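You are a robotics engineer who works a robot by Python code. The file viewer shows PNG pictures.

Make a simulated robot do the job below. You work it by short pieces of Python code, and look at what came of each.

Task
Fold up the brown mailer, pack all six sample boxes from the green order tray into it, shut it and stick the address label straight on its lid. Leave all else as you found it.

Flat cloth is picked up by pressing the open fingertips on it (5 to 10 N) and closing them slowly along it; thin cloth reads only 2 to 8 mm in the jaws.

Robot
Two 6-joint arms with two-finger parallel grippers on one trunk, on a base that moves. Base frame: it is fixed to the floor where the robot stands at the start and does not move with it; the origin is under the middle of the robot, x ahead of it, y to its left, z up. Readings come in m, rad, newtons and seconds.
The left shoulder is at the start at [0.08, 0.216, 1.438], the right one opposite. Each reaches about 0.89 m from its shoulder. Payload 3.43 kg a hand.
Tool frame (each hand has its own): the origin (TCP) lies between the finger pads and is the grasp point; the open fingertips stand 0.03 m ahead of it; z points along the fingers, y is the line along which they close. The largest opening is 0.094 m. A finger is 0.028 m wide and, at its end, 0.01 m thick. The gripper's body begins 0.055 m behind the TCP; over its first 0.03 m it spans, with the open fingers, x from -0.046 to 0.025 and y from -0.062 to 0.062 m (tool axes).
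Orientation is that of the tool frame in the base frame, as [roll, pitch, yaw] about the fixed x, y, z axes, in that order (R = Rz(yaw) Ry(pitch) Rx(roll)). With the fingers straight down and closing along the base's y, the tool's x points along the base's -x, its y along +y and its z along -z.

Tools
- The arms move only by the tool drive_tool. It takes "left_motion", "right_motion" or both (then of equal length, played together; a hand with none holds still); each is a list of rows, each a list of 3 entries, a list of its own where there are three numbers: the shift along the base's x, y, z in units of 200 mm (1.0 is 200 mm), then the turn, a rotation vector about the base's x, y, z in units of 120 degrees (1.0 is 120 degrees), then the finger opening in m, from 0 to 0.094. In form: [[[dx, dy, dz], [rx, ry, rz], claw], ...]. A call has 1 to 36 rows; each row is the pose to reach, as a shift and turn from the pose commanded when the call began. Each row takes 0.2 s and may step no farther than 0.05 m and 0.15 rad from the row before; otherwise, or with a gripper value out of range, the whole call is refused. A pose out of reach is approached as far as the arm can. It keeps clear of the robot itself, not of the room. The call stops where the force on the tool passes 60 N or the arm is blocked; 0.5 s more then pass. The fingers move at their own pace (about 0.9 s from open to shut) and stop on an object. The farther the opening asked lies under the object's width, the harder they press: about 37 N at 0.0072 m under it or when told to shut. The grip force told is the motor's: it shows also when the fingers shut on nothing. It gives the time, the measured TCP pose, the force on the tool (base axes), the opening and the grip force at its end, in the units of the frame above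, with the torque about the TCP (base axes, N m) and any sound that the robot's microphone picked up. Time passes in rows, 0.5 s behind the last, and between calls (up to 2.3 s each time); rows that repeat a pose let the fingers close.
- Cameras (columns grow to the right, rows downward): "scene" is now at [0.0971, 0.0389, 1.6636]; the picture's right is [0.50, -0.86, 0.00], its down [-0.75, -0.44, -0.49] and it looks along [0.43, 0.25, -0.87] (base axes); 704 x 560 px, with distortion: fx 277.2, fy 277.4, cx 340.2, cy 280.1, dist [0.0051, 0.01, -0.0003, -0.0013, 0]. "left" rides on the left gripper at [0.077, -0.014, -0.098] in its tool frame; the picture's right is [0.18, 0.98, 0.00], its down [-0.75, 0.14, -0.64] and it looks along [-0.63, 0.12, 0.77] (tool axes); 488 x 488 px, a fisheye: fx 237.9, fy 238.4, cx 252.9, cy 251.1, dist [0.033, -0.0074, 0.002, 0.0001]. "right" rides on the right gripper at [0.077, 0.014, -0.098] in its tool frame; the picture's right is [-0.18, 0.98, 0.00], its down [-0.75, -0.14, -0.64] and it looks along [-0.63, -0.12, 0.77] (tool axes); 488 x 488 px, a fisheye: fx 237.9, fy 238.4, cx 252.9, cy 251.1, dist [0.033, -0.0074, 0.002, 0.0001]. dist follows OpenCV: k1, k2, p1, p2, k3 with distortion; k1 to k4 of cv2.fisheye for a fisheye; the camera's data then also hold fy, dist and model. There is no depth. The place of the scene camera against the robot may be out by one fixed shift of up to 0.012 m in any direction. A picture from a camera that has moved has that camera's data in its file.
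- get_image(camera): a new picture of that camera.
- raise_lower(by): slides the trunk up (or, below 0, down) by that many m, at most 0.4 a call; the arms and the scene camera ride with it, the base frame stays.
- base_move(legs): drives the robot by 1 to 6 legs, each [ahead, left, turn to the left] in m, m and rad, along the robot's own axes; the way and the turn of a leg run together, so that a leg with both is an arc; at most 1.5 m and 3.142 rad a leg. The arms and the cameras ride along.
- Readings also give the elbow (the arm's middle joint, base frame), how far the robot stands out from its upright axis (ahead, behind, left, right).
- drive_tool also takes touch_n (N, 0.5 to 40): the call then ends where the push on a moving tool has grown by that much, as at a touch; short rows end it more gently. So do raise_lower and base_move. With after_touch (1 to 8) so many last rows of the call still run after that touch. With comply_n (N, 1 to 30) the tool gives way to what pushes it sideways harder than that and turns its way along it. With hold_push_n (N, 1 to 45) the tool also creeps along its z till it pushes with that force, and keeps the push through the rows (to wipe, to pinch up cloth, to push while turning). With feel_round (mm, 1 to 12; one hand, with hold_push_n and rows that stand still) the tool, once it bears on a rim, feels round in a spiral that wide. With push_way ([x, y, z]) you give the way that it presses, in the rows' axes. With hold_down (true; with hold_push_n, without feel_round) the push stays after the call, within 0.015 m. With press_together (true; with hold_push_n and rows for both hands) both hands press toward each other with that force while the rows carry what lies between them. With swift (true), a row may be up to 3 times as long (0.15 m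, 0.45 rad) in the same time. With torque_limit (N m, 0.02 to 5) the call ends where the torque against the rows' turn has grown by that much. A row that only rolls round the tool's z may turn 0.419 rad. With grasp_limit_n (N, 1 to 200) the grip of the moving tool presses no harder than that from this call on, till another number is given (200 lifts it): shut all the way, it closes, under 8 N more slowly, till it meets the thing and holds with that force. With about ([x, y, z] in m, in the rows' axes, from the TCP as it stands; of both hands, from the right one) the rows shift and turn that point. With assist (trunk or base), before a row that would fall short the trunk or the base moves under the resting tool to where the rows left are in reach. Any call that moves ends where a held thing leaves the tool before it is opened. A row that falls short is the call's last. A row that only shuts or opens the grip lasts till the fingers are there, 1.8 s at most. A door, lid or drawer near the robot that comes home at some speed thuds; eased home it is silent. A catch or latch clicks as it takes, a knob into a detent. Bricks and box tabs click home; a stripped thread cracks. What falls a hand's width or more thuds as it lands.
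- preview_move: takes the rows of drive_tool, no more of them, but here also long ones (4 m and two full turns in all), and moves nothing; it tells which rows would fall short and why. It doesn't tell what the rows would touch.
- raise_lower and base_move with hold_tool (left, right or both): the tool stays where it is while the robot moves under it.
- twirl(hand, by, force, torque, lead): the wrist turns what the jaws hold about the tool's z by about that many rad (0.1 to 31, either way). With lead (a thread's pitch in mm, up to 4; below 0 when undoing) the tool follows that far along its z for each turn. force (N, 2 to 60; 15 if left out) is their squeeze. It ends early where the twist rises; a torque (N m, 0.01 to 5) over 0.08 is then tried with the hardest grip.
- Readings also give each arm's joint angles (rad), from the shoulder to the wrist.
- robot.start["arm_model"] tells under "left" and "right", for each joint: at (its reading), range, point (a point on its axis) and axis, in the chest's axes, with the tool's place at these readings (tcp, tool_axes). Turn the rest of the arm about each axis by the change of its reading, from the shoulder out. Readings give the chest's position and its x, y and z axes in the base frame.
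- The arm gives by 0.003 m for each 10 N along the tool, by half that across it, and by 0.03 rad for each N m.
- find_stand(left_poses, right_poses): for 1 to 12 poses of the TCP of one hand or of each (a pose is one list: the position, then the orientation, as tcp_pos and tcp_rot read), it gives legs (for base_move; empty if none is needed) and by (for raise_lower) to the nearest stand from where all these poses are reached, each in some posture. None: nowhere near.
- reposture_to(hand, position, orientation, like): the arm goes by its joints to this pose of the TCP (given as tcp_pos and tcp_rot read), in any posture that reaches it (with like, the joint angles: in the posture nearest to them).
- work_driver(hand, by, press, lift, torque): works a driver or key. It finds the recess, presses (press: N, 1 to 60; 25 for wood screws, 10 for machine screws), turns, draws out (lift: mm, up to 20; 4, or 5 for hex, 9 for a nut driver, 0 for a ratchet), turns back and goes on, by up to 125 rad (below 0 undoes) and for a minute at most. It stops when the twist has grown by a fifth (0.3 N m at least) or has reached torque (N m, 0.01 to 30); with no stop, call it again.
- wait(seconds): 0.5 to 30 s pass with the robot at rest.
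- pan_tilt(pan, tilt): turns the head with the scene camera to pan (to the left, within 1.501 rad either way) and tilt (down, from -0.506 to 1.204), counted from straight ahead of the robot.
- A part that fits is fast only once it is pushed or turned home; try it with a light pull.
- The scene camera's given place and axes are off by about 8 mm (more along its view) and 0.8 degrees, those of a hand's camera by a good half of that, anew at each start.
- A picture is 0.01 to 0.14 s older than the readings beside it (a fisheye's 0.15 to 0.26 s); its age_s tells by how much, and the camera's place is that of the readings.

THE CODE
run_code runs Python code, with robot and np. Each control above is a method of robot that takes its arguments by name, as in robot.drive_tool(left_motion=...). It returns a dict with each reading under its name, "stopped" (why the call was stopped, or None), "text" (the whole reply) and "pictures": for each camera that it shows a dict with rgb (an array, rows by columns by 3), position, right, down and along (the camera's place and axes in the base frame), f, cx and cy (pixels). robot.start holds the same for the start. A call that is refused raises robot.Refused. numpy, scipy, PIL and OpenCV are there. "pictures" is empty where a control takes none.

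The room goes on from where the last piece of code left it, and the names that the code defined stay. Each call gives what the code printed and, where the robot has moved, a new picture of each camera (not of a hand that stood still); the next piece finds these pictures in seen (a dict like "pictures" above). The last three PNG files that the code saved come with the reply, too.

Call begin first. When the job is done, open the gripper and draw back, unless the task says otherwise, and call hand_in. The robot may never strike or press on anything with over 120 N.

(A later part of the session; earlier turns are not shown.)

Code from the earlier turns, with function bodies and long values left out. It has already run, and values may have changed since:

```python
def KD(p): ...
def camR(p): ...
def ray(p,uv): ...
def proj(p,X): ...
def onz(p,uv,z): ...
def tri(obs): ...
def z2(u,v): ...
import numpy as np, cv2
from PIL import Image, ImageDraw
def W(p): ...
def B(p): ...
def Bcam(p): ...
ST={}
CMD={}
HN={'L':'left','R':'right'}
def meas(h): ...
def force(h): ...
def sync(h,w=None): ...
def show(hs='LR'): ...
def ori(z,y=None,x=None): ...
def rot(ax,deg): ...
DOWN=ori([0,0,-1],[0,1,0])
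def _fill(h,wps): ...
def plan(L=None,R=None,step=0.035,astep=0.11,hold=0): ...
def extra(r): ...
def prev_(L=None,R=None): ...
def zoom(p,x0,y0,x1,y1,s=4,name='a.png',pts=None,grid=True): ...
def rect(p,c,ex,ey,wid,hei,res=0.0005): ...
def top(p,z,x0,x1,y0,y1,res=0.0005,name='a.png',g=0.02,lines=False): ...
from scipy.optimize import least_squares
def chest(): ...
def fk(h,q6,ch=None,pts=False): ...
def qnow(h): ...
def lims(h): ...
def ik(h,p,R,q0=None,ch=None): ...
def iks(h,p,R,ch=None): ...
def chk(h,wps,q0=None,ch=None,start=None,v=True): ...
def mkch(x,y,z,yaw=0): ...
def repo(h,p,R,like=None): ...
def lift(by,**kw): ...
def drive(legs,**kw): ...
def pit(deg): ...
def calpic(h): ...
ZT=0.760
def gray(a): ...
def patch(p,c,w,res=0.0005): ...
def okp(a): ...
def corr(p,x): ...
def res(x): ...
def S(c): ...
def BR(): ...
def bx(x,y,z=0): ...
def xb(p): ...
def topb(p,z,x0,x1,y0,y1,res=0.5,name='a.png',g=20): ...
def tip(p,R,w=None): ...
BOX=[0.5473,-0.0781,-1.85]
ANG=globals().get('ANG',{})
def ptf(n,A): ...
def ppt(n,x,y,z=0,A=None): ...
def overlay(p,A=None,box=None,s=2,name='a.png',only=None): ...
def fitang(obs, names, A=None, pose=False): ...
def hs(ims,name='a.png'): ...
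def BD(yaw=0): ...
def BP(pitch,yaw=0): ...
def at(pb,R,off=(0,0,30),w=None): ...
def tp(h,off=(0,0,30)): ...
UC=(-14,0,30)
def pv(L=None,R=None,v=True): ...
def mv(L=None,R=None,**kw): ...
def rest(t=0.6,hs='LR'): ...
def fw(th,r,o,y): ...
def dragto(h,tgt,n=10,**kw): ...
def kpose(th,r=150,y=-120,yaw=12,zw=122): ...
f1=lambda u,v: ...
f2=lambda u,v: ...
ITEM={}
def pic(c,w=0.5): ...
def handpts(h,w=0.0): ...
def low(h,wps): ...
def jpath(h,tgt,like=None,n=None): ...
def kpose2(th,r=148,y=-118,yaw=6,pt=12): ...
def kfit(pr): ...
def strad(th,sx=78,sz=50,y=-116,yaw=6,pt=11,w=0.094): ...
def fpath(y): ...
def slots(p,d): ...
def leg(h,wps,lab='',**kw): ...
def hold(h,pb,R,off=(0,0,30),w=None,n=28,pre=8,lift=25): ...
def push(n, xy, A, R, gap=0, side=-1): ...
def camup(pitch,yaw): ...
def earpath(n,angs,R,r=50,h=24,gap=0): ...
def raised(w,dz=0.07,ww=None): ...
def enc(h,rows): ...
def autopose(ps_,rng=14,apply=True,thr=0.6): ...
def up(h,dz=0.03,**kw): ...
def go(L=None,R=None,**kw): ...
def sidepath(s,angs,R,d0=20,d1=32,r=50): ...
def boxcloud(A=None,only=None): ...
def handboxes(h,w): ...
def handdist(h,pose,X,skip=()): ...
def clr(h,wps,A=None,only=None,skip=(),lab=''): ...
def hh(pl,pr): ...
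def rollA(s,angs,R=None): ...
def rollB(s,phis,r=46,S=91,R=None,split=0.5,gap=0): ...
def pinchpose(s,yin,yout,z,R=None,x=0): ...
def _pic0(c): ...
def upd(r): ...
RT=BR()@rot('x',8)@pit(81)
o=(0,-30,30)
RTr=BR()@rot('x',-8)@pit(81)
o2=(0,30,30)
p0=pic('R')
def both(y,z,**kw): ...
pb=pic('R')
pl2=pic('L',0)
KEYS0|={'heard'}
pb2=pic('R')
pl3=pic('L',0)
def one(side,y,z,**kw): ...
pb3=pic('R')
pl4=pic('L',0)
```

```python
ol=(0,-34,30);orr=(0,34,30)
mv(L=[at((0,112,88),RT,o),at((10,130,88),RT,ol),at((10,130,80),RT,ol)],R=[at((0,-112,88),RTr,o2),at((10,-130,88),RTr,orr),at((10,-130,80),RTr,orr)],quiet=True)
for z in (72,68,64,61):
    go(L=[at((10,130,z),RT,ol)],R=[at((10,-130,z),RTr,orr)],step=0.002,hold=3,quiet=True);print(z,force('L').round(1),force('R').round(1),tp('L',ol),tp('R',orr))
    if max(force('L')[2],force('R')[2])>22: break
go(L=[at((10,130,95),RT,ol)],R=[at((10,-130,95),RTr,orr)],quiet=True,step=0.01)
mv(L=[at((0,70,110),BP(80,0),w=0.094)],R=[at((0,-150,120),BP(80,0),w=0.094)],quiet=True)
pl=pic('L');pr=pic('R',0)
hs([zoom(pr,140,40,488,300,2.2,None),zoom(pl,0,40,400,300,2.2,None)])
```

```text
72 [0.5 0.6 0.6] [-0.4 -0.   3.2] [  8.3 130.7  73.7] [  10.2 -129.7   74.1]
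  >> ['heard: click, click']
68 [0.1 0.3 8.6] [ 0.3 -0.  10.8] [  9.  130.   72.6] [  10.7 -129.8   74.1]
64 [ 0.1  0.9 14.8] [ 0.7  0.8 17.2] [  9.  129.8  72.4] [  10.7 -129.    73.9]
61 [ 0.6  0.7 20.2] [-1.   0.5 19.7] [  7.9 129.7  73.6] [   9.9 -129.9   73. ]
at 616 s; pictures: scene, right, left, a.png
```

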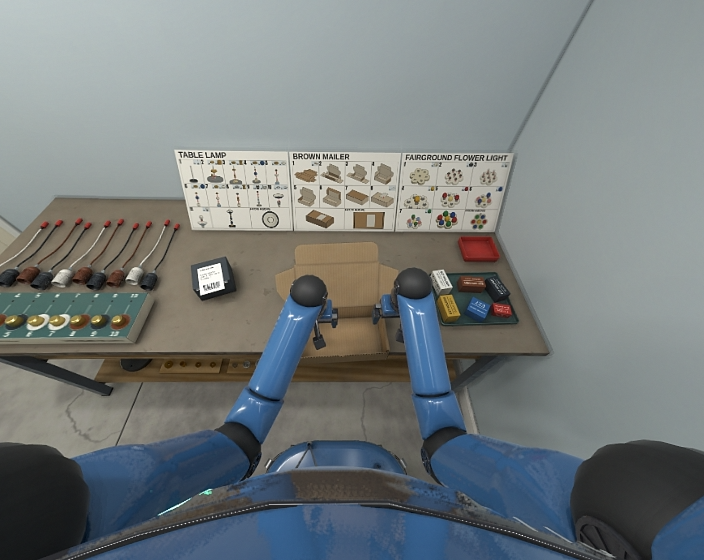

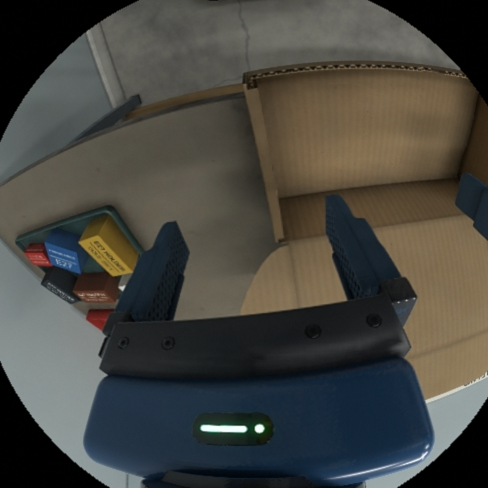

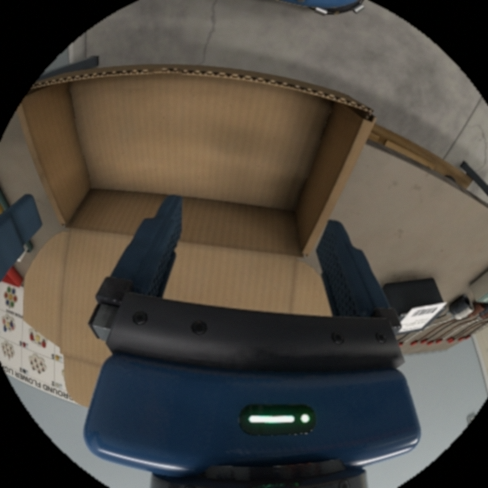

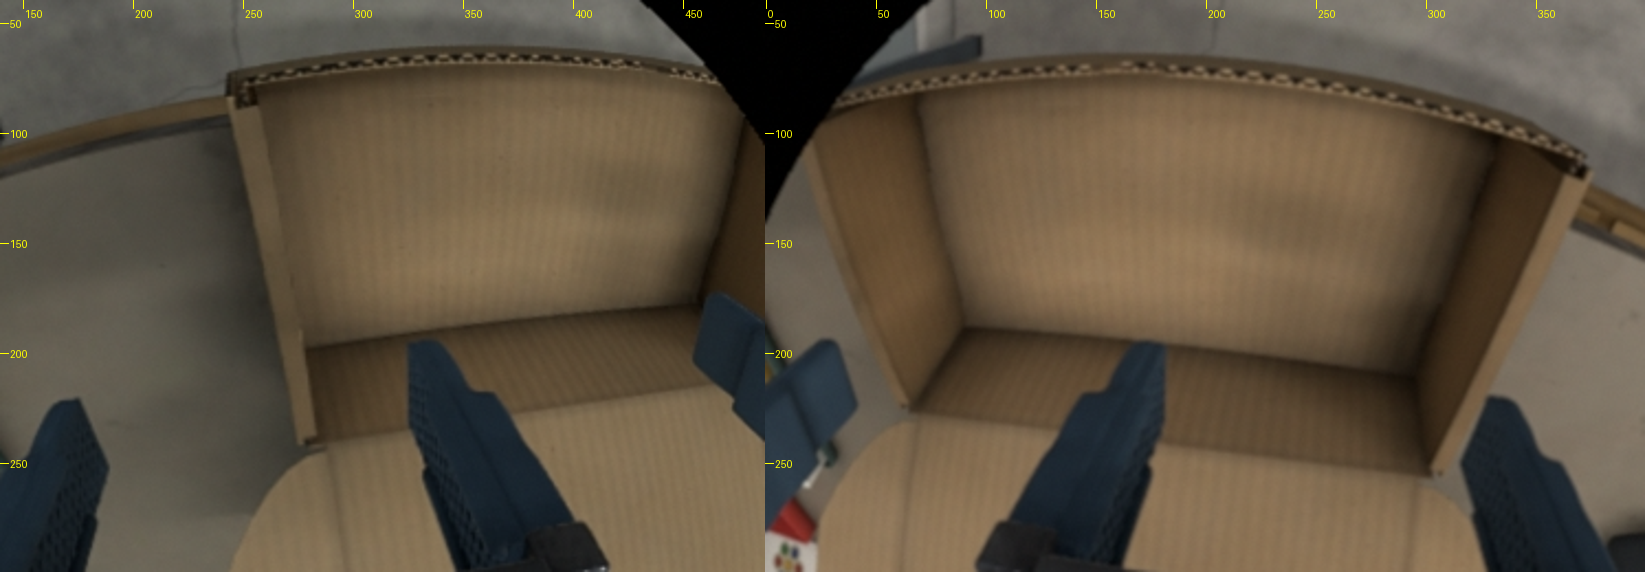

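```python
mv(L=[at((10,130,95),RT,ol,0.06)],R=[at((10,-130,95),RTr,orr,0.06)],quiet=True)
def press(h,zs=(76,74,72,70,67,64,61)):
    s,R,oo=(1,RT,ol) if h=='L' else (-1,RTr,orr)
    go(**{h:[at((10,s*130,79),R,oo)]},quiet=True,step=0.008);log=[]
    for z in zs:
        r=go(**{h:[at((10,s*130,z),R,oo)]},step=0.002,hold=3,quiet=True);log.append((z,float(tp(h,oo)[2]),r[HN[h]+'_mean force'][2],r.get('heard','')))
    r=go(**{h:[at((10,s*130,85),R,oo)]},quiet=True,step=0.004,hold=2);print(h,log,r.get('heard',''))
for h in 'LRLR': press(h)
```

```text
L [(76, 78.3, -0.36, ''), (74, 75.3, -0.04, ''), (72, 72.9, -0.06, ''), (70, 73.3, 3.09, ''), (67, 72.9, 9.57, ''), (64, 72.3, 14.04, ''), (61, 72.1, 20.77, '')] 
R [(76, 76.6, 0.1, ''), (74, 74.0, -0.02, ''), (72, 73.1, 1.74, ''), (70, 72.8, 5.06, ''), (67, 73.5, 10.89, ''), (64, 73.3, 15.74, ''), (61, 71.1, 22.38, '')] 
L [(76, 77.0, 0.23, ''), (74, 75.3, 0.06, ''), (72, 73.3, 0.07, ''), (70, 72.9, 2.75, ''), (67, 72.6, 8.98, ''), (64, 71.7, 13.85, ''), (61, 71.5, 20.44, '')] 
R [(76, 76.6, -0.02, ''), (74, 74.7, 0.02, ''), (72, 72.0, 1.61, ''), (70, 71.8, 4.53, ''), (67, 71.8, 9.52, ''), (64, 71.7, 15.67, ''), (61, 71.7, 22.54, '')]
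at 655 s; pictures: scene, right, left
```

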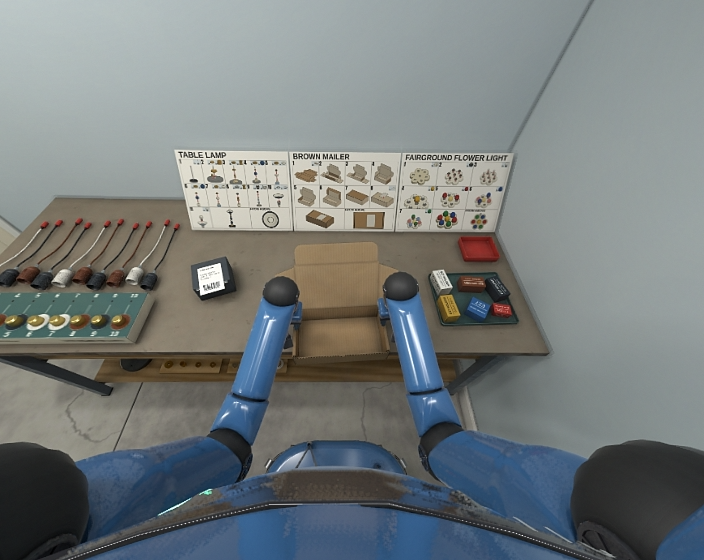

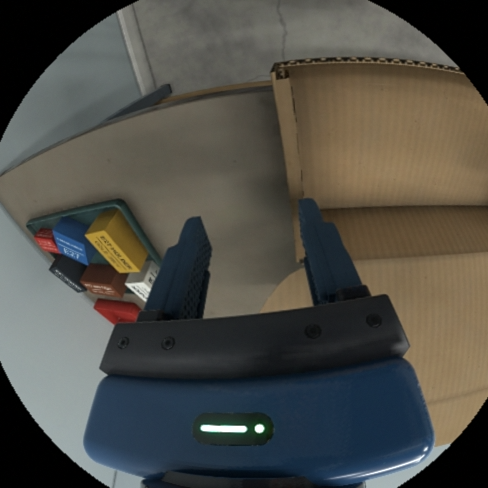

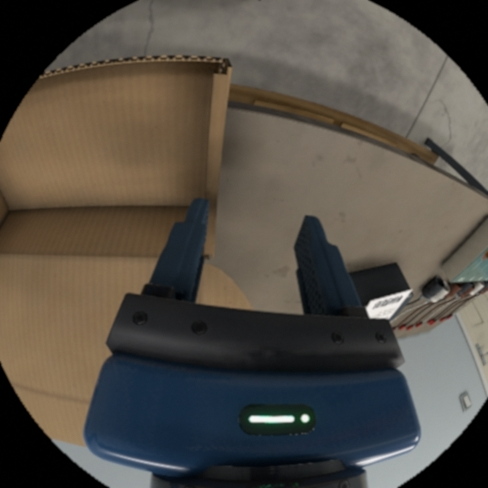

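```python
pl=S('L');pr=S('R')
Rp=pit(62)
def bpt(p,R,off=UC,w=None): return (np.array(p)-R@np.array(off)/1000,R,w)
yl,yr=-0.06+0.115,-0.06-0.115
wl=[at((-60,135,110),BP(75),w=0.0),bpt([0.385,yl,0.87],Rp),bpt([0.395,yl,0.787],Rp)]
wr=[at((-60,-135,110),BP(75),w=0.0),bpt([0.385,yr,0.87],Rp),bpt([0.395,yr,0.787],Rp)]
clr('L',wl);clr('R',wr)
mv(L=wl,R=wr,quiet=True)
go(L=[bpt([0.480,yl,0.787],Rp)],R=[bpt([0.480,yr,0.787],Rp)],step=0.006,hold=2)
mv(L=[bpt([0.455,yl,0.79],Rp),bpt([0.44,yl,0.90],Rp),([0.50,0.06,0.92],pit(78),0.094)],R=[bpt([0.455,yr,0.79],Rp),bpt([0.44,yr,0.90],Rp),([0.50,-0.18,0.92],pit(78),0.094)],quiet=True)
BOX[:]=[0.5565,-0.06,0];ANG.update(lid=-32)
pl=pic('L');pr=pic('R',0);on=['base','F','K','lid','Bl','Br','Dl','Dr','T']
hs([overlay(pr,box=(140,40,488,330),s=2.2,name=None,only=on),overlay(pl,box=(0,40,380,330),s=2.2,name=None,only=on)])
```

```text
clr  L 21.2 tip+ F row 23 / 24 | over bench minz 88
  clr  R 23.1 tip+ Sr row 0 / 26 | over bench minz 88
t 661.3 stopped: None 
  L p [0.4517 0.0553 0.8086] z [ 0.47  0.   -0.88] y [0. 1. 0.] F [ 0.2 -0.5 -0.3] T [ 0.    0.   -0.02] w 0.0003 g 28.3 err [-1.8  0.3  1.7] q [-0.4  -0.21  1.85 -0.2  -1.18  0.43]
  R p [ 0.4544 -0.1751  0.8078] z [ 0.47 -0.   -0.88] y [ 0.  1. -0.] F [-0.2  0.1 -0.8] T [-0.01  0.04  0.02] w 0.0 g 29.2 err [ 0.9 -0.1  0.9] q [-0.34 -0.22  1.86 -0.17 -1.18  0.37]
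at 664 s; pictures: scene, right, left, a.png
```

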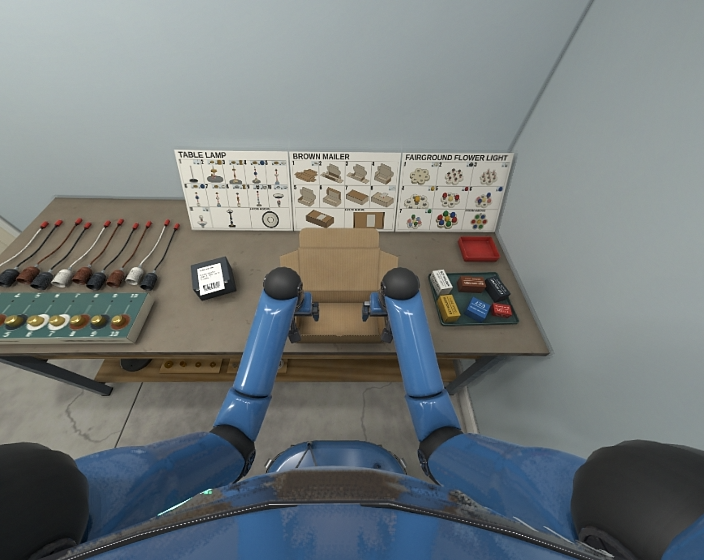

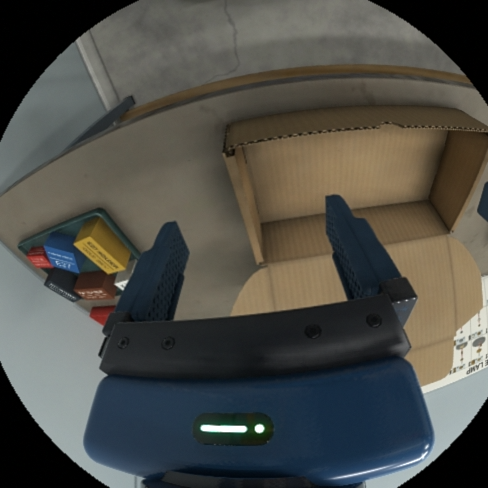

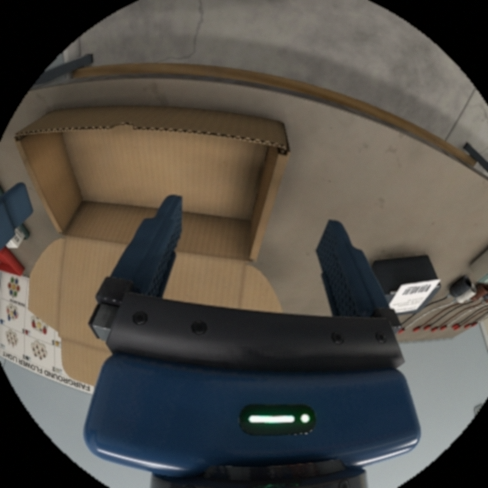

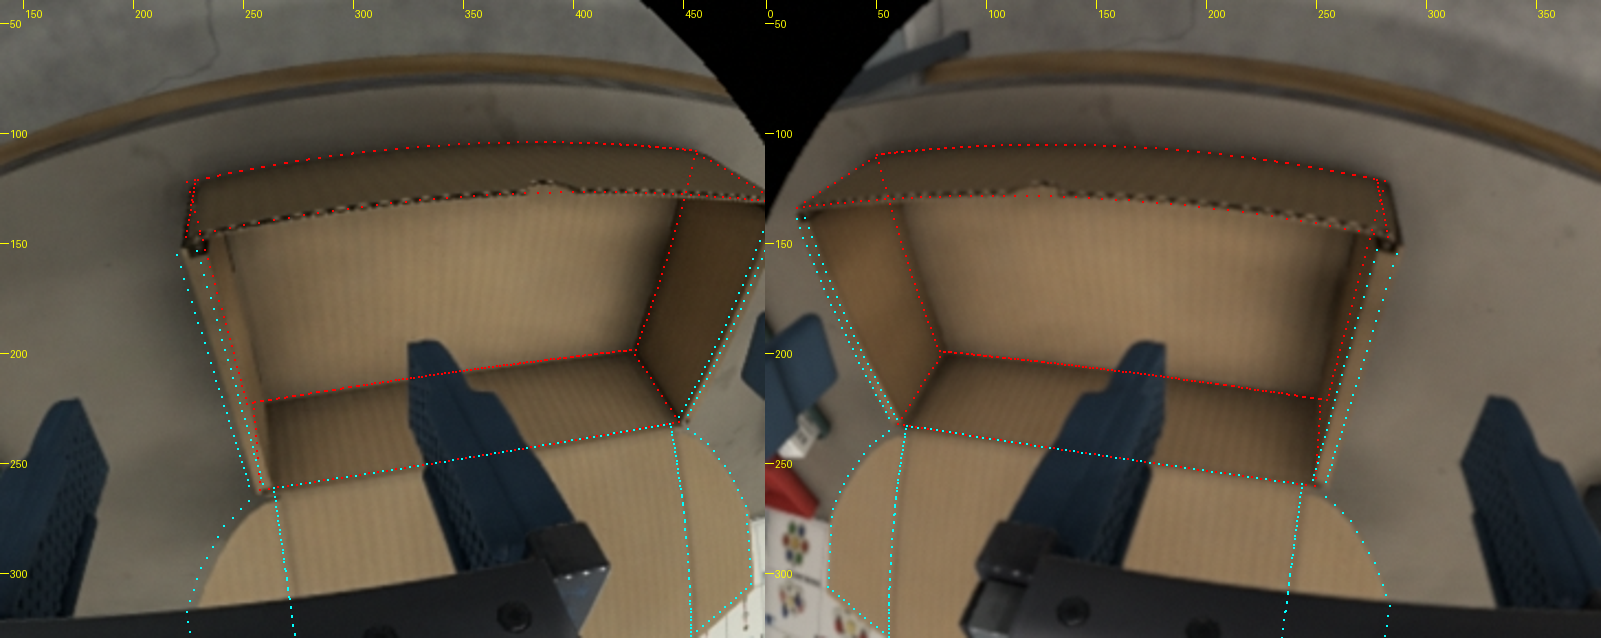

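```python
BOX[1]=-0.059
mv(L=[([0.42,0.26,0.93],pit(65))],R=[([0.44,-0.30,0.92],pit(75))],quiet=True)
lift(0.035);drive([[0.12,-0.05,0]])
PLACE={'gold':(31,76),'white':(-28,76),'brown':(31,-7),'black':(-28,-7),'blue':(22,-81),'red':(-40,-83)}
def pickR(n):
    it=ITEM[n];y=it['yaw']
    if n=='blue': y=-34.9
    elif y>45: y-=180
    return rot('z',y)@DOWN
for n in PLACE:
    it=ITEM[n];R=pickR(n);ztip=max(it['c'][2]-0.026,0.769);g=np.array([it['c'][0],it['c'][1],ztip+0.03])
    wps=[(g+[0,0,0.09],R),(g,R),(g+[0,0,0.09],R),at((*PLACE[n],110),BD(-90)),at((*PLACE[n],20),BD(-90))]
    print(n,end=' ');chk('R',wps);pv(R=wps,v=False)
```

```text
[] chest [ 0.0191 -0.0515  1.4011]
t 667.0 stopped: None 
  L p [0.4194 0.2595 0.9665] z [ 0.43 -0.   -0.91] y [-0.  1. -0.] F [-0.6  0.2 -0.5] T [-0.01  0.01 -0.02] w 0.0937 g 0.0 err [0. 0. 0.] q [ 0.39 -0.23  2.28  0.16 -1.64 -0.34]
  R p [ 0.441  -0.2993  0.954 ] z [ 0.26 -0.   -0.97] y [-0.  1. -0.] F [ 0.5 -0.3  0.1] T [-0.03  0.03  0.01] w 0.0939 g 0.0 err [0. 0. 0.] q [ 0.12 -0.12  2.18  0.03 -1.8  -0.11]
[] chest [ 0.1412 -0.1022  1.4007] head -0.0023000000000000242 [0.451, 0.345, 0.372, 0.33]
t 669.1 stopped: None 
  L p [0.542  0.2088 0.9664] z [ 0.42 -0.   -0.91] y [ 0.  1. -0.] F [ 0.5 -0.1  0.3] T [-0.02  0.01 -0.03] w 0.0937 g 0.0 err [0. 0. 0.] q [ 0.39 -0.23  2.28  0.16 -1.64 -0.34]
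  R p [ 0.5613 -0.3504  0.9541] z [ 0.26 -0.   -0.97] y [-0.  1. -0.] F [ 0.1 -1.   0.4] T [ 0.02 -0.01  0.  ] w 0.0939 g 0.1 err [0. 0. 0.] q [ 0.12 -0.12  2.18  0.03 -1.8  -0.11]
gold R maxerr 0.0000 at 0 / 24 qmin [-0.74 -0.05  1.03 -0.   -1.89 -0.39] qmax [ 0.28  0.43  2.06  0.03 -1.46  2.31] end [-0.74  0.43  1.03 -0.   -1.46  2.31] elbow minz 1.037 maxdq 0.24
white R maxerr 0.0000 at 16 / 26 qmin [-0.83 -0.03  1.08 -0.   -1.87 -0.4 ] qmax [ 0.22  0.4   2.05  0.03 -1.49  2.4 ] end [-0.83  0.29  1.25 -0.   -1.53  2.4 ] elbow minz 1.037 maxdq 0.24
brown R maxerr 0.0000 at 28 / 30 qmin [-0.6  -0.07  0.93 -0.02 -1.86  0.03] qmax [ 0.42  0.5   2.11  0.01 -1.43  2.17] end [-0.6   0.26  1.29 -0.   -1.55  2.17] elbow minz 1.037 maxdq 0.15
black R maxerr 0.0000 at 16 / 32 qmin [-0.68 -0.06  0.73 -0.   -1.89 -0.85] qmax [ 0.57  0.61  2.1   0.07 -1.34  2.26] end [-0.68  0.12  1.48 -0.   -1.59  2.26] elbow minz 1.037 maxdq 0.23
blue R maxerr 0.0000 at 20 / 24 qmin [-0.46 -0.08  1.35 -0.   -1.88 -0.08] qmax [ 0.5   0.2   2.1   0.03 -1.54  2.03] end [-0.46  0.12  1.47 -0.   -1.59  2.03] elbow minz 1.037 maxdq 0.2
red R maxerr 0.0000 at 15 / 30 qmin [-0.53 -0.1   1.13 -0.01 -1.9   0.01] qmax [ 0.65  0.35  2.14  0.02 -1.47  2.11] end [-0.53 -0.03  1.65 -0.   -1.62  2.11] elbow minz 1.036 maxdq 0.15
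at 669 s; pictures: scene, right, left
```

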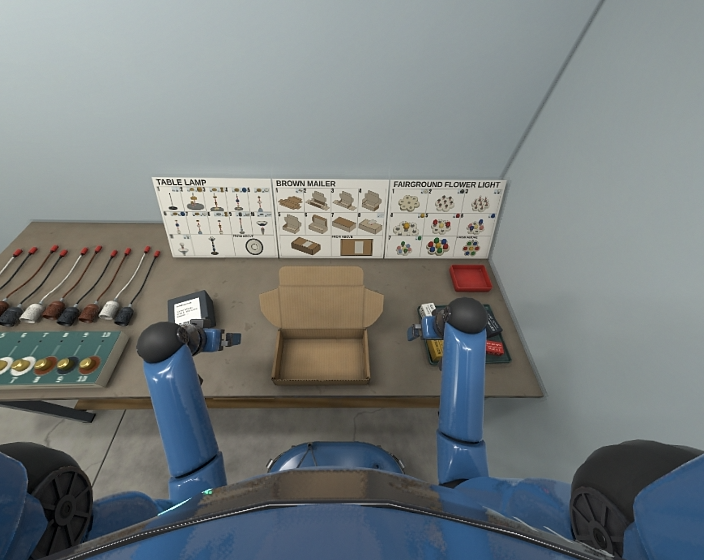

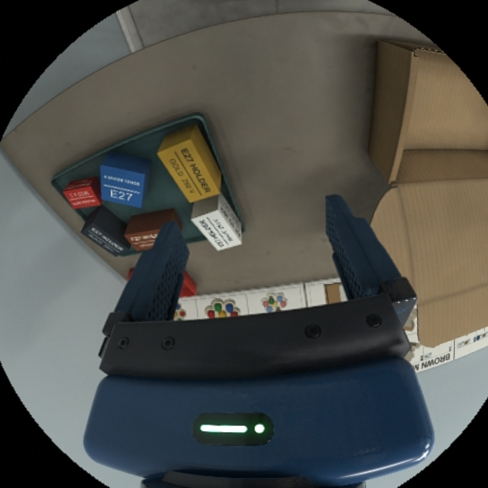

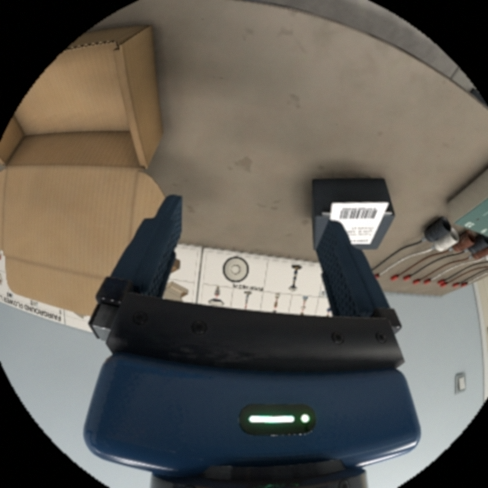

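```python
def itemcorners(n,z=None):
    it=ITEM[n];Q=rot('z',it['yaw']);c=it['c'].copy()
    return np.array([c+Q@np.array([a*it['L']/2,b*it['W']/2,0]) for a,b in((-1,-1),(-1,1),(1,1),(1,-1))])
def hover(n,dz=0.07):
    it=ITEM[n];R=pickR(n);ztip=max(it['c'][2]-0.026,0.770);g=np.array([it['c'][0],it['c'][1],ztip+0.03]);w=it['W']+0.022
    p=CMD['R'][0]
    mv(R=[([p[0],p[1],max(p[2],0.90)],),([g[0],g[1],0.90],R,w),(g+[0,0,dz],R,w)],quiet=True,hold=1)
    pr=pic('R');return g,R,zoom(pr,100,60,400,330,2,None,proj(pr,np.concatenate([itemcorners(k) for k in TODO])))
def grasp(n,g,R):
    sync('R');rest(0.8,'');f0=np.array(ST['r']['right_mean force'])
    go(R=[(g,R)],step=0.012,quiet=True,hold=1);print('at',((meas('R')[0]-g)*1000).round(1),force('R').round(1))
    go(R=[(g,R,0.0)],hold=7,grasp_limit_n=18,quiet=True)
    go(R=[([g[0],g[1],0.90],R)],step=0.015,quiet=True);rest(1.0,'')
    print(n,'width',ST['r']['right_gripper_width'],'grip',ST['r']['right_grasp_force'],'weight N',(f0-np.array(ST['r']['right_mean force']))[2].round(2))
TODO=list(PLACE)
mv(L=[([0.50,0.31,0.97],pit(65))],quiet=True)
g,R,im=hover('gold');im.save('a.png')
```

```text
at 673 s; pictures: scene, right, left, a.png
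```

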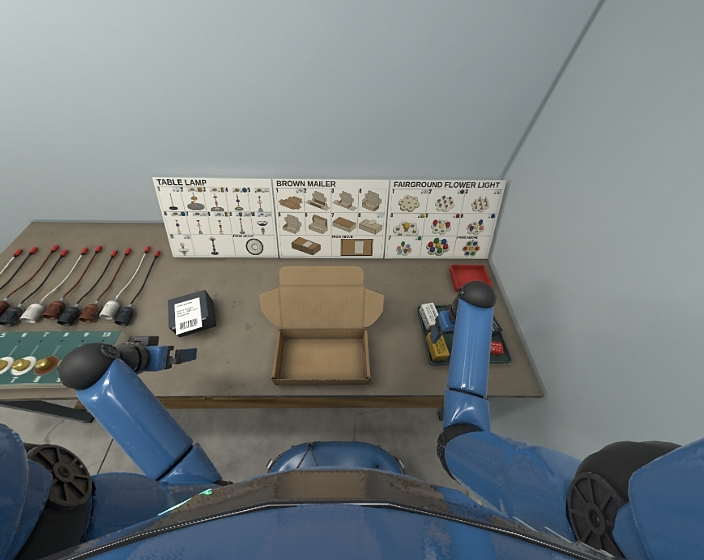

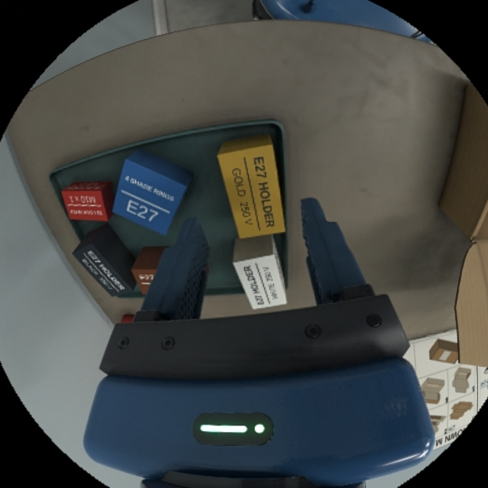

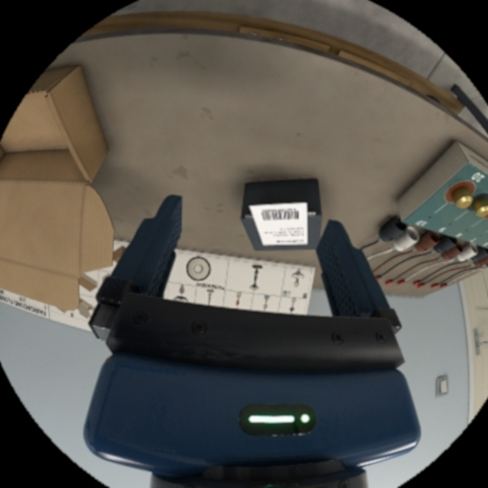

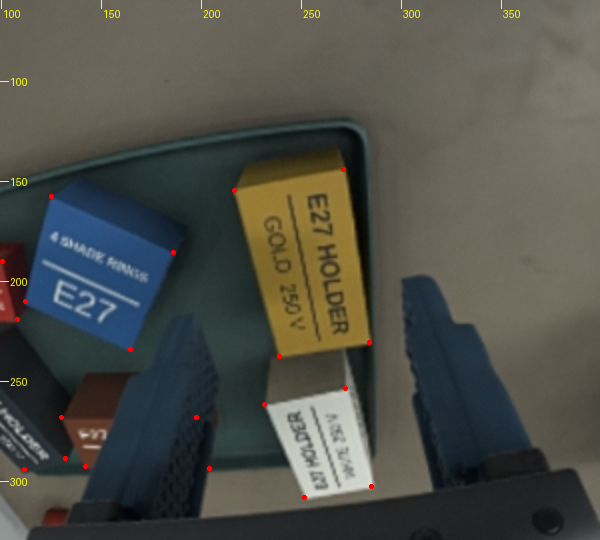

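```python
def grasp(n,g,R):
    sync('R');rest(1.5,'');f0=np.array(ST['r']['right_mean force'])
    r=go(R=[(g,R)],step=0.012,quiet=True,hold=1,touch_n=5);print('at',((meas('R')[0]-g)*1000).round(1),force('R').round(1))
    if r['stopped']: raise RuntimeError('touched')
    go(R=[(g,R,0.0)],hold=7,grasp_limit_n=18,quiet=True)
    go(R=[([g[0],g[1],0.90],R)],step=0.015,quiet=True);rest(1.5,'')
    ITEM[n]['dz']=g[2]-0.03-0.763
    print(n,'width',ST['r']['right_gripper_width'],'grip',ST['r']['right_grasp_force'],'weight N',(f0-np.array(ST['r']['right_mean force']))[2].round(2))
def carry(n):
    mv(R=[at((PLACE[n][0]-15,-200,112),BD(-60)),at((PLACE[n][0]-8,PLACE[n][1],112),BD(-90)),at((*PLACE[n],ITEM[n]['dz']*1000+62),BD(-90))],quiet=True,step=0.025,hold=2)
    it=ITEM[n];pr=pic('R');p,R=meas('R');dz=it['c'][2]-0.763-it['dz']
    X=[p+R@np.array([a*it['L']/2,b*it['W']/2,0.03-dz]) for a in(-1,1) for b in(-1,1)]
    im=overlay(pr,box=(80,40,420,330),s=2,name=None,only=['base']);d=ImageDraw.Draw(im)
    for u,v in proj(pr,X): a,b=(u-80+.5)*2,(v-40+.5)*2;d.ellipse([a-2,b-2,a+2,b+2],fill='lime')
    return im
grasp('gold',g,R);carry('gold').save('a.png');print(tp('R'))
```

```text
at [ 2.2  0.5 -1.2] [ 0.1  0.2 -0.9]
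gold width 0.0405 grip 16.9 weight N 0.32
[32.5 75.7 79.7]
at 689 s; pictures: scene, right, a.png
```

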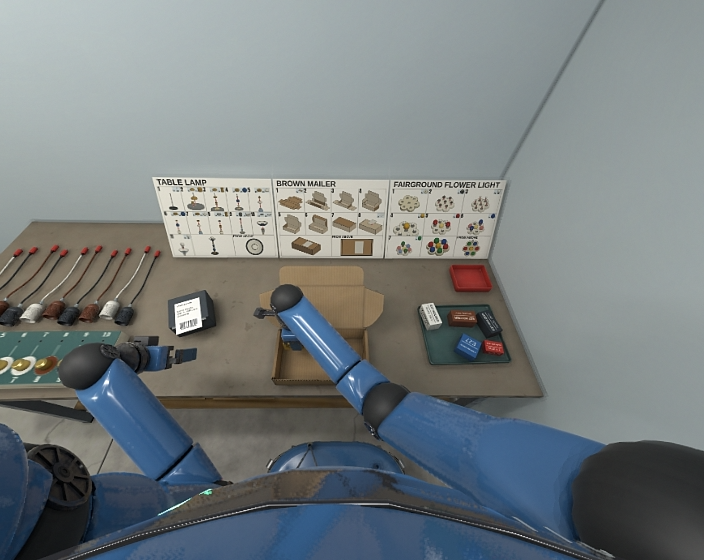

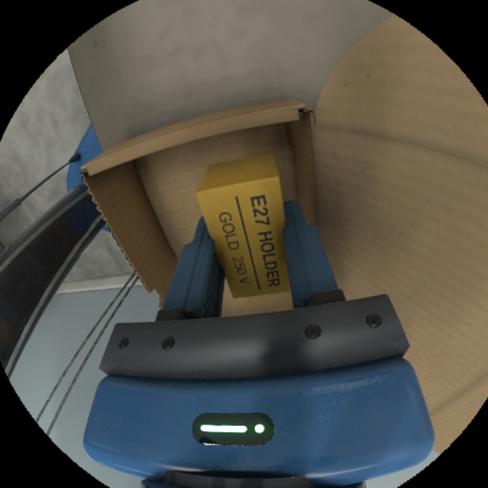

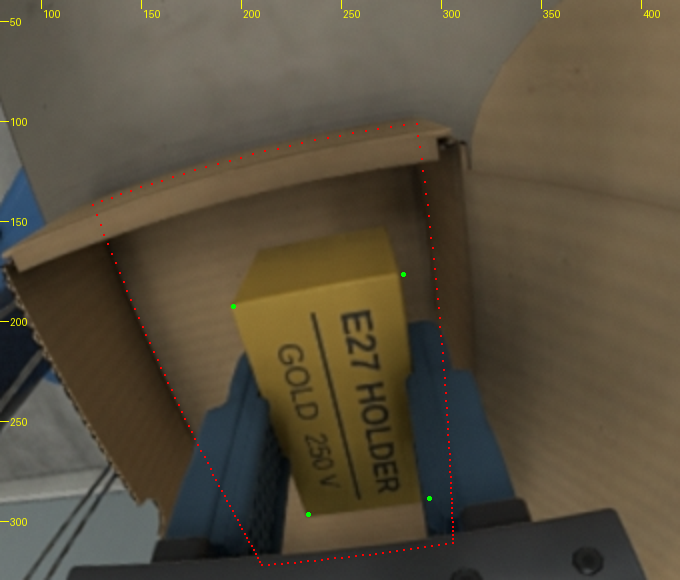

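```python
def place(n):
    it=ITEM[n];z0=it['dz']*1000+3;x,y=PLACE[n];R=BD(-90)
    e=tp('R')[:2]-[x,y]
    if np.abs(e).max()>1.5: CMD['R'][0]=CMD['R'][0]+BR()@np.r_[e*0.7,0]/1000
    r=go(R=[at((x,y,z0+8),R)],step=0.012,quiet=True,touch_n=4)
    if r['stopped']: print(tp('R'));raise RuntimeError('touched early')
    r=go(R=[at((x,y,z0-5),R)],step=0.002,quiet=True,touch_n=2.5);print('down',tp('R'),z0,force('R').round(1))
    w=it['W']+0.006
    go(R=[(None,None,w)],hold=3,quiet=True,grasp_limit_n=200);p=CMD['R'][0]
    go(R=[([p[0],p[1],0.76+0.03+0.095],)],step=0.015,quiet=True);TODO.remove(n)
    return pic('R')
pa=place('gold')
g,R,im=hover('white');grasp('white',g,R);im2=carry('white')
hs([zoom(pa,80,40,420,330,1.5,None),im,im2])
```

```text
down [33.9 75.6 19.8] 21.897133886317864 [0.2 0.6 0.5]
at [-0.1  0.9 -0.3] [-0.4 -0.1  0. ]
white width 0.0404 grip 17.5 weight N 0.52
at 718 s; pictures: scene, right, a.png
```

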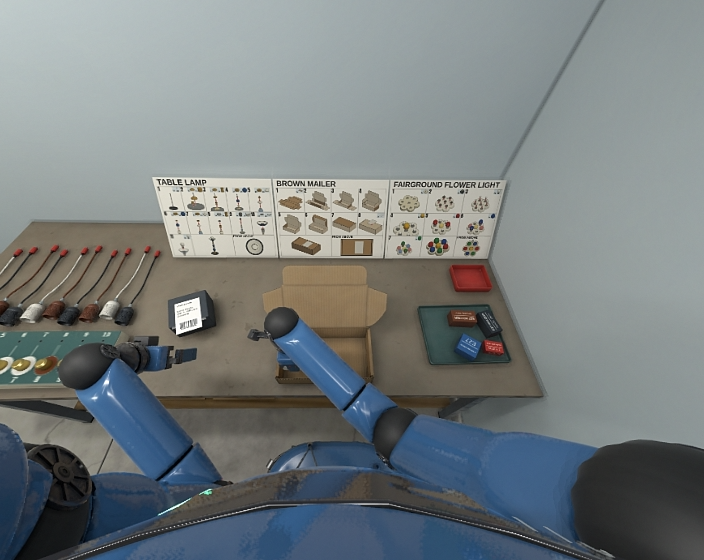

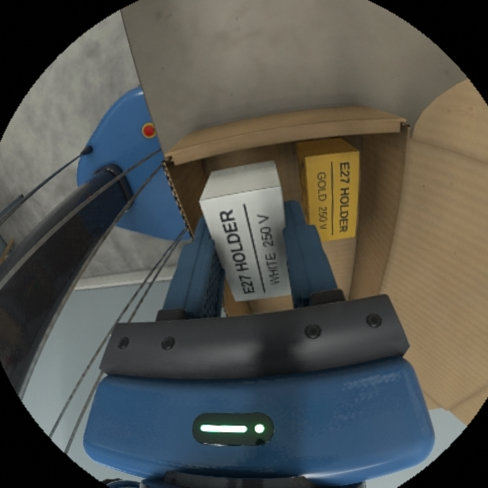

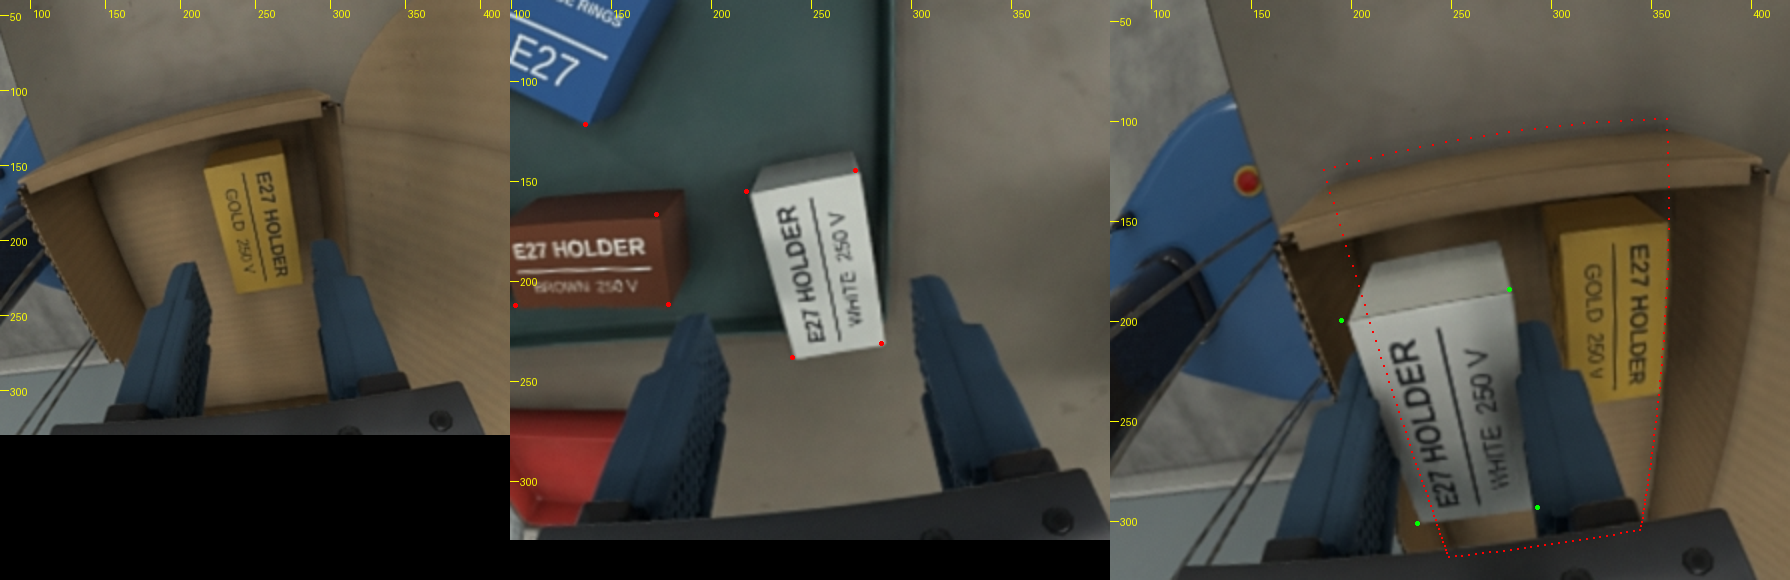

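```python
pr=S('R');ps=S('S')
def fitpts(obs):
    B0=list(BOX)
    def f(x):
        BOX[:]=[B0[0]+x[0]/1000,B0[1]+x[1]/1000,B0[2]+x[2]]
        return np.ravel([proj(p,bx(*X))[0]-uv for p,X,uv in obs])
    s=least_squares(f,np.zeros(3));f(s.x);print('BOX',np.round(BOX,4),'shift',s.x.round(1),'res',s.fun.round(1))
hs([zoom(pr,150,90,430,200,4,None),zoom(ps,250,255,400,395,3.2,None)])
```

```text
at 718 s; pictures: a.png
```

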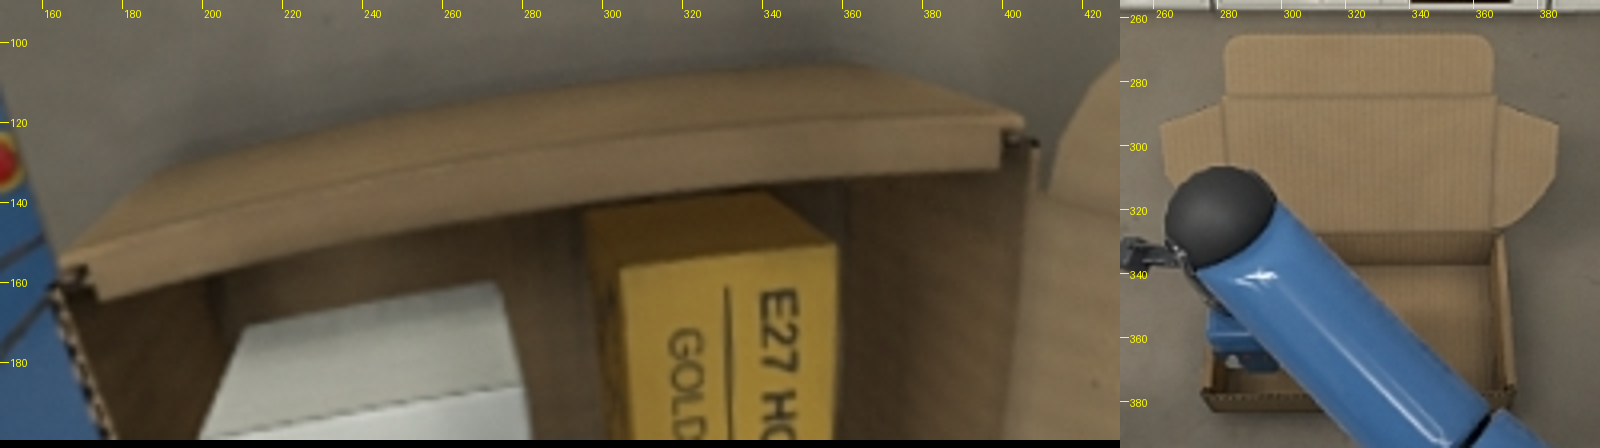

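```python
fitpts([(pr,(-71,130,71.5),(174,164.5)),(pr,(71,130,71.5),(399.5,131.5)),(ps,(72,-136,71),(367.5,327)),(ps,(-73,-136,71),(371.5,376)),(ps,(72.5,-130,3),(364.7,337))])
print('gold',[xb(x).round(1) for x in onz(pr,[(304.5,156.5),(358.5,150)],ZT+0.048)])
fitang([(ps,'lid',(286,127.5),(282,284.5)),(ps,'lid',(286,-127.5),(366.5,284)),(ps,'Dr',(258,-187),(386.3,293.5)),(ps,'Dl',(258,187),(262,293.5))],['lid','Dr','Dl'])
def hover(n,dz=0.07):
    it=ITEM[n];R=pickR(n);ztip=max(it['c'][2]-0.026,0.770);g=np.array([it['c'][0],it['c'][1],ztip+0.03]);w=it['W']+0.022
    y=tp('R')[1]
    wps=[at((-25,y,110),BD(-90)),at((-25,-230,112),BD(-75)),([0.56,-0.42,0.902],R,w),([g[0],g[1],0.902],R),(g+[0,0,dz],R,w)]
    assert clr('R',wps)>5
    mv(R=wps,quiet=True,hold=1)
    pr=pic('R');return g,R,zoom(pr,100,60,400,330,2,None,proj(pr,np.concatenate([itemcorners(k) for k in TODO])))
def carry(n):
    wps=[([0.56,-0.42,0.902],),at((-25,-230,112),BD(-75)),at((-25,PLACE[n][1],112),BD(-90)),at((PLACE[n][0]-8,PLACE[n][1],108),BD(-90)),at((*PLACE[n],ITEM[n]['dz']*1000+62),BD(-90))]
    assert clr('R',wps)>5
    mv(R=wps,quiet=True,step=0.025,hold=2)
    it=ITEM[n];pr=pic('R');p,R=meas('R');dz=it['c'][2]-0.763-it['dz']
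    X=[p+R@np.array([a*it['L']/2,b*it['W']/2,0.03-dz]) for a in(-1,1) for b in(-1,1)]
    im=overlay(pr,box=(80,40,420,330),s=2,name=None,only=['Bl','Br','F','K']);d=ImageDraw.Draw(im)
    for u,v in proj(pr,X): a,b=(u-80+.5)*2,(v-40+.5)*2;d.ellipse([a-2,b-2,a+2,b+2],fill='lime')
    return im
go(R=[at((*PLACE['white'],ITEM['white']['dz']*1000+62),BD(-90))],quiet=True,hold=2)
pa=place('white')
g,R,im=hover('brown')
hs([overlay(pa,box=(80,40,420,330),s=2,name=None,only=['Bl','Br','F','K']),im])
```

```text
BOX [ 0.5596 -0.0634  0.4209] shift [ 3.1 -4.4  0.4] res [-0.5  0.4  0.8  0.1 -0.   1.3 -0.4 -0.9 -0.9  0.1]
gold [array([ 11.2, 111. ,  48. ]), array([ 51.5, 111.4,  48. ])]
{'lid': np.float64(-34.9), 'Dr': np.float64(8.2), 'Dl': np.float64(-1.0)} BOX [ 0.5596 -0.0634  0.4209] res [-1.4 -0.3 -0.5 -0.1 -0.7  0.1 -0.6 -0.5]
down [-27.9  77.4  22.4] 22.944308278026067 [-0.5 -1.1  0.2]
  clr  R 37.9 tip- F row 0 / 66 | over bench minz 92
at 732 s; pictures: scene, right, a.png
```

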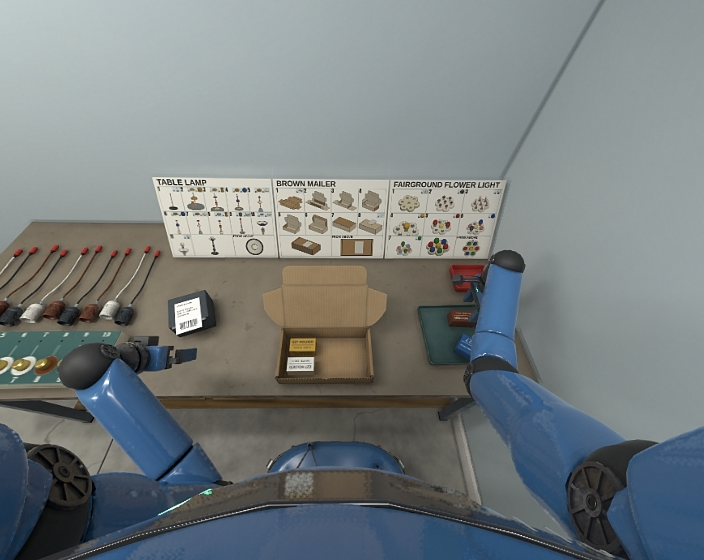

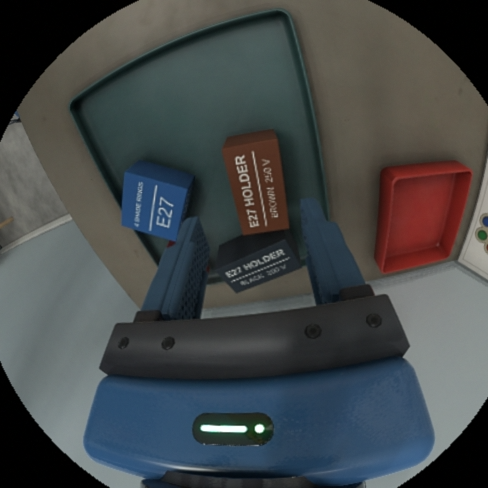

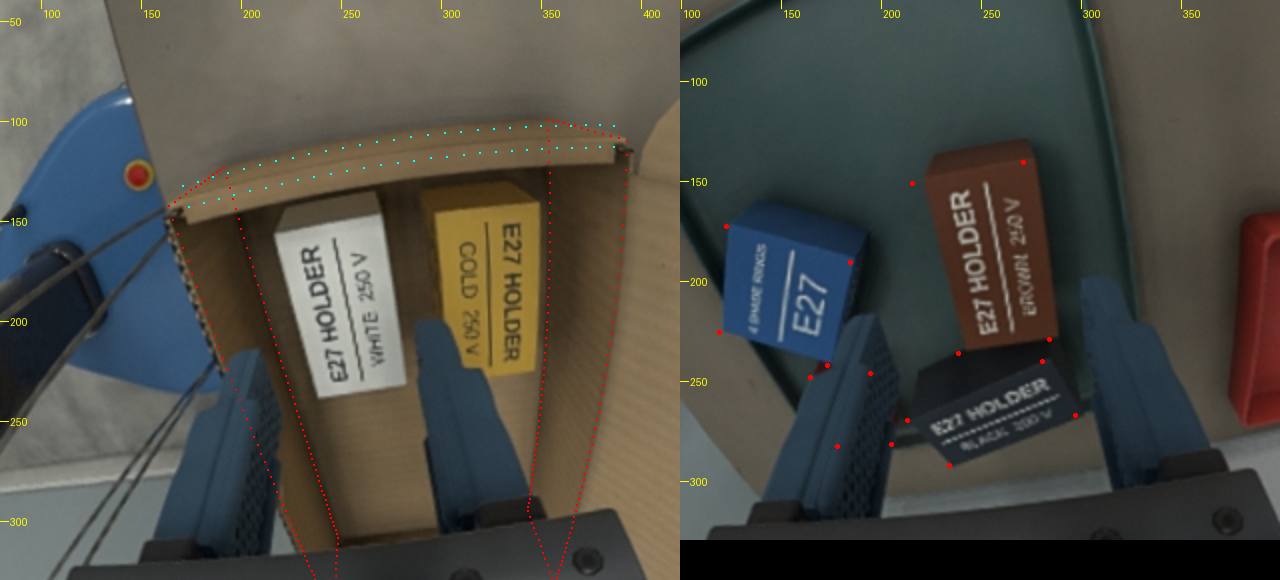

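```python
def reitem(n,p,uv):
    it=ITEM[n];P=onz(p,uv,it['c'][2]);c=P.mean(0);e1=(P[1]-P[0]+P[2]-P[3])/2;e2=(P[3]-P[0]+P[2]-P[1])/2
    a=[(np.degrees(np.arctan2(e[1],e[0]))-it['yaw']+45)%90-45 for e in(e1,e2)]
    print(n,'moved',((c-it['c'])*1000).round(1),np.round(a,1),np.linalg.norm(e1).round(4),np.linalg.norm(e2).round(4));it['c']=c;it['yaw']+=np.average(a,weights=[np.linalg.norm(e1),np.linalg.norm(e2)])
pr=S('R')
reitem('brown',pr,[(222,149),(278,137.5),(288.5,227),(242.5,234.5)])
reitem('blue',pr,[(123.5,170),(187,188),(175,241),(121,224.5)])
def target(n):
    it=ITEM[n];return np.array([it['c'][0],it['c'][1],max(it['c'][2]-0.026,0.770)+0.03]),pickR(n)
g,R=target('brown');go(R=[(g+[0,0,0.06],R)],quiet=True,hold=1)
grasp('brown',g,R);im2=carry('brown');pa=place('brown')
g,R,im=hover('black')
hs([im2,zoom(pa,80,40,420,330,1.5,None),im])
```

```text
brown moved [4.6 1.1 0. ] [ 0.9 -0.9] 0.041 0.0778
blue moved [2.6 1.4 0. ] [-0.   0.8] 0.0586 0.0593
at [-0.9 -0.3 -0.3] [ 0.2  0.6 -0.1]
brown width 0.0407 grip 17.4 weight N 0.51
  clr  R 37.6 tip+ K row 61 / 62 | over bench minz 81
[31.6 -5.8 63.1]
Traceback (most recent call last):
  File "code95", line 12, in <module>
    grasp('brown',g,R);im2=carry('brown');pa=place('brown')
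                                             ~~~~~^^^^^^^^^
  File "code92", line 7, in place
    if r['stopped']: print(tp('R'));raise RuntimeError('touched early')
                                    ^^^^^^^^^^^^^^^^^^^^^^^^^^^^^^^^^^^
RuntimeError: touched early
at 750 s; pictures: scene, right
```

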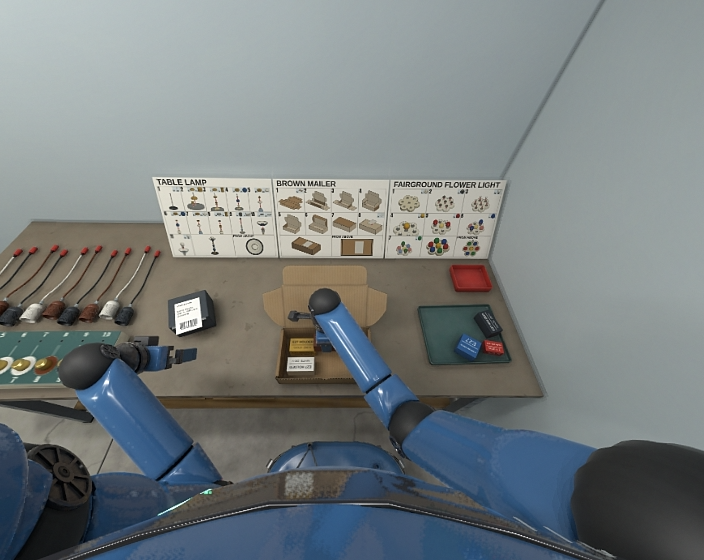

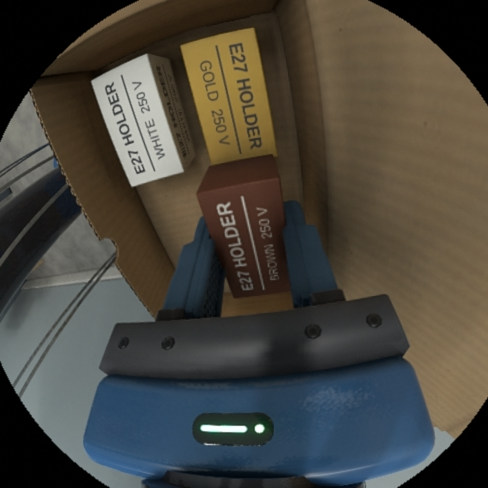

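```python
pr=S('R')
print('white',[xb(x).round(1) for x in onz(pr,[(92,81),(148,54),(184,172),(132,187)],ZT+0.048)])
print('gold',[xb(x).round(1) for x in onz(pr,[(181,45),(255,29),(276,155),(212,165)],ZT+0.048)])
PLACE['brown']=(31,-11);PLACE['black']=(-28,-9);PLACE['blue']=(22,-84.5);PLACE['red']=(-41,-85)
up('R',0.008);go(R=[at((31,-11,72),BD(-90))],quiet=True,hold=2)
pa=place('brown')
g,R,im=hover('black')
hs([zoom(pa,60,20,420,330,1.7,None),im])
```

```text
white [array([-45.4, 108.5,  48. ]), array([ -5.5, 108.6,  48. ]), array([-5.7, 32. , 48. ]), array([-45.8,  31.8,  48. ])]
gold [array([ 13.9, 106.9,  48. ]), array([ 53.9, 105.8,  48. ]), array([52.7, 30.9, 48. ]), array([13.1, 32.3, 48. ])]
down [ 31.7 -10.5  19.9] 21.82543972365347 [-0.6 -0.5  1. ]
  clr  R 34.3 tip+ lid row 0 / 81 | over bench minz 90
at 766 s; pictures: scene, right, a.png
```

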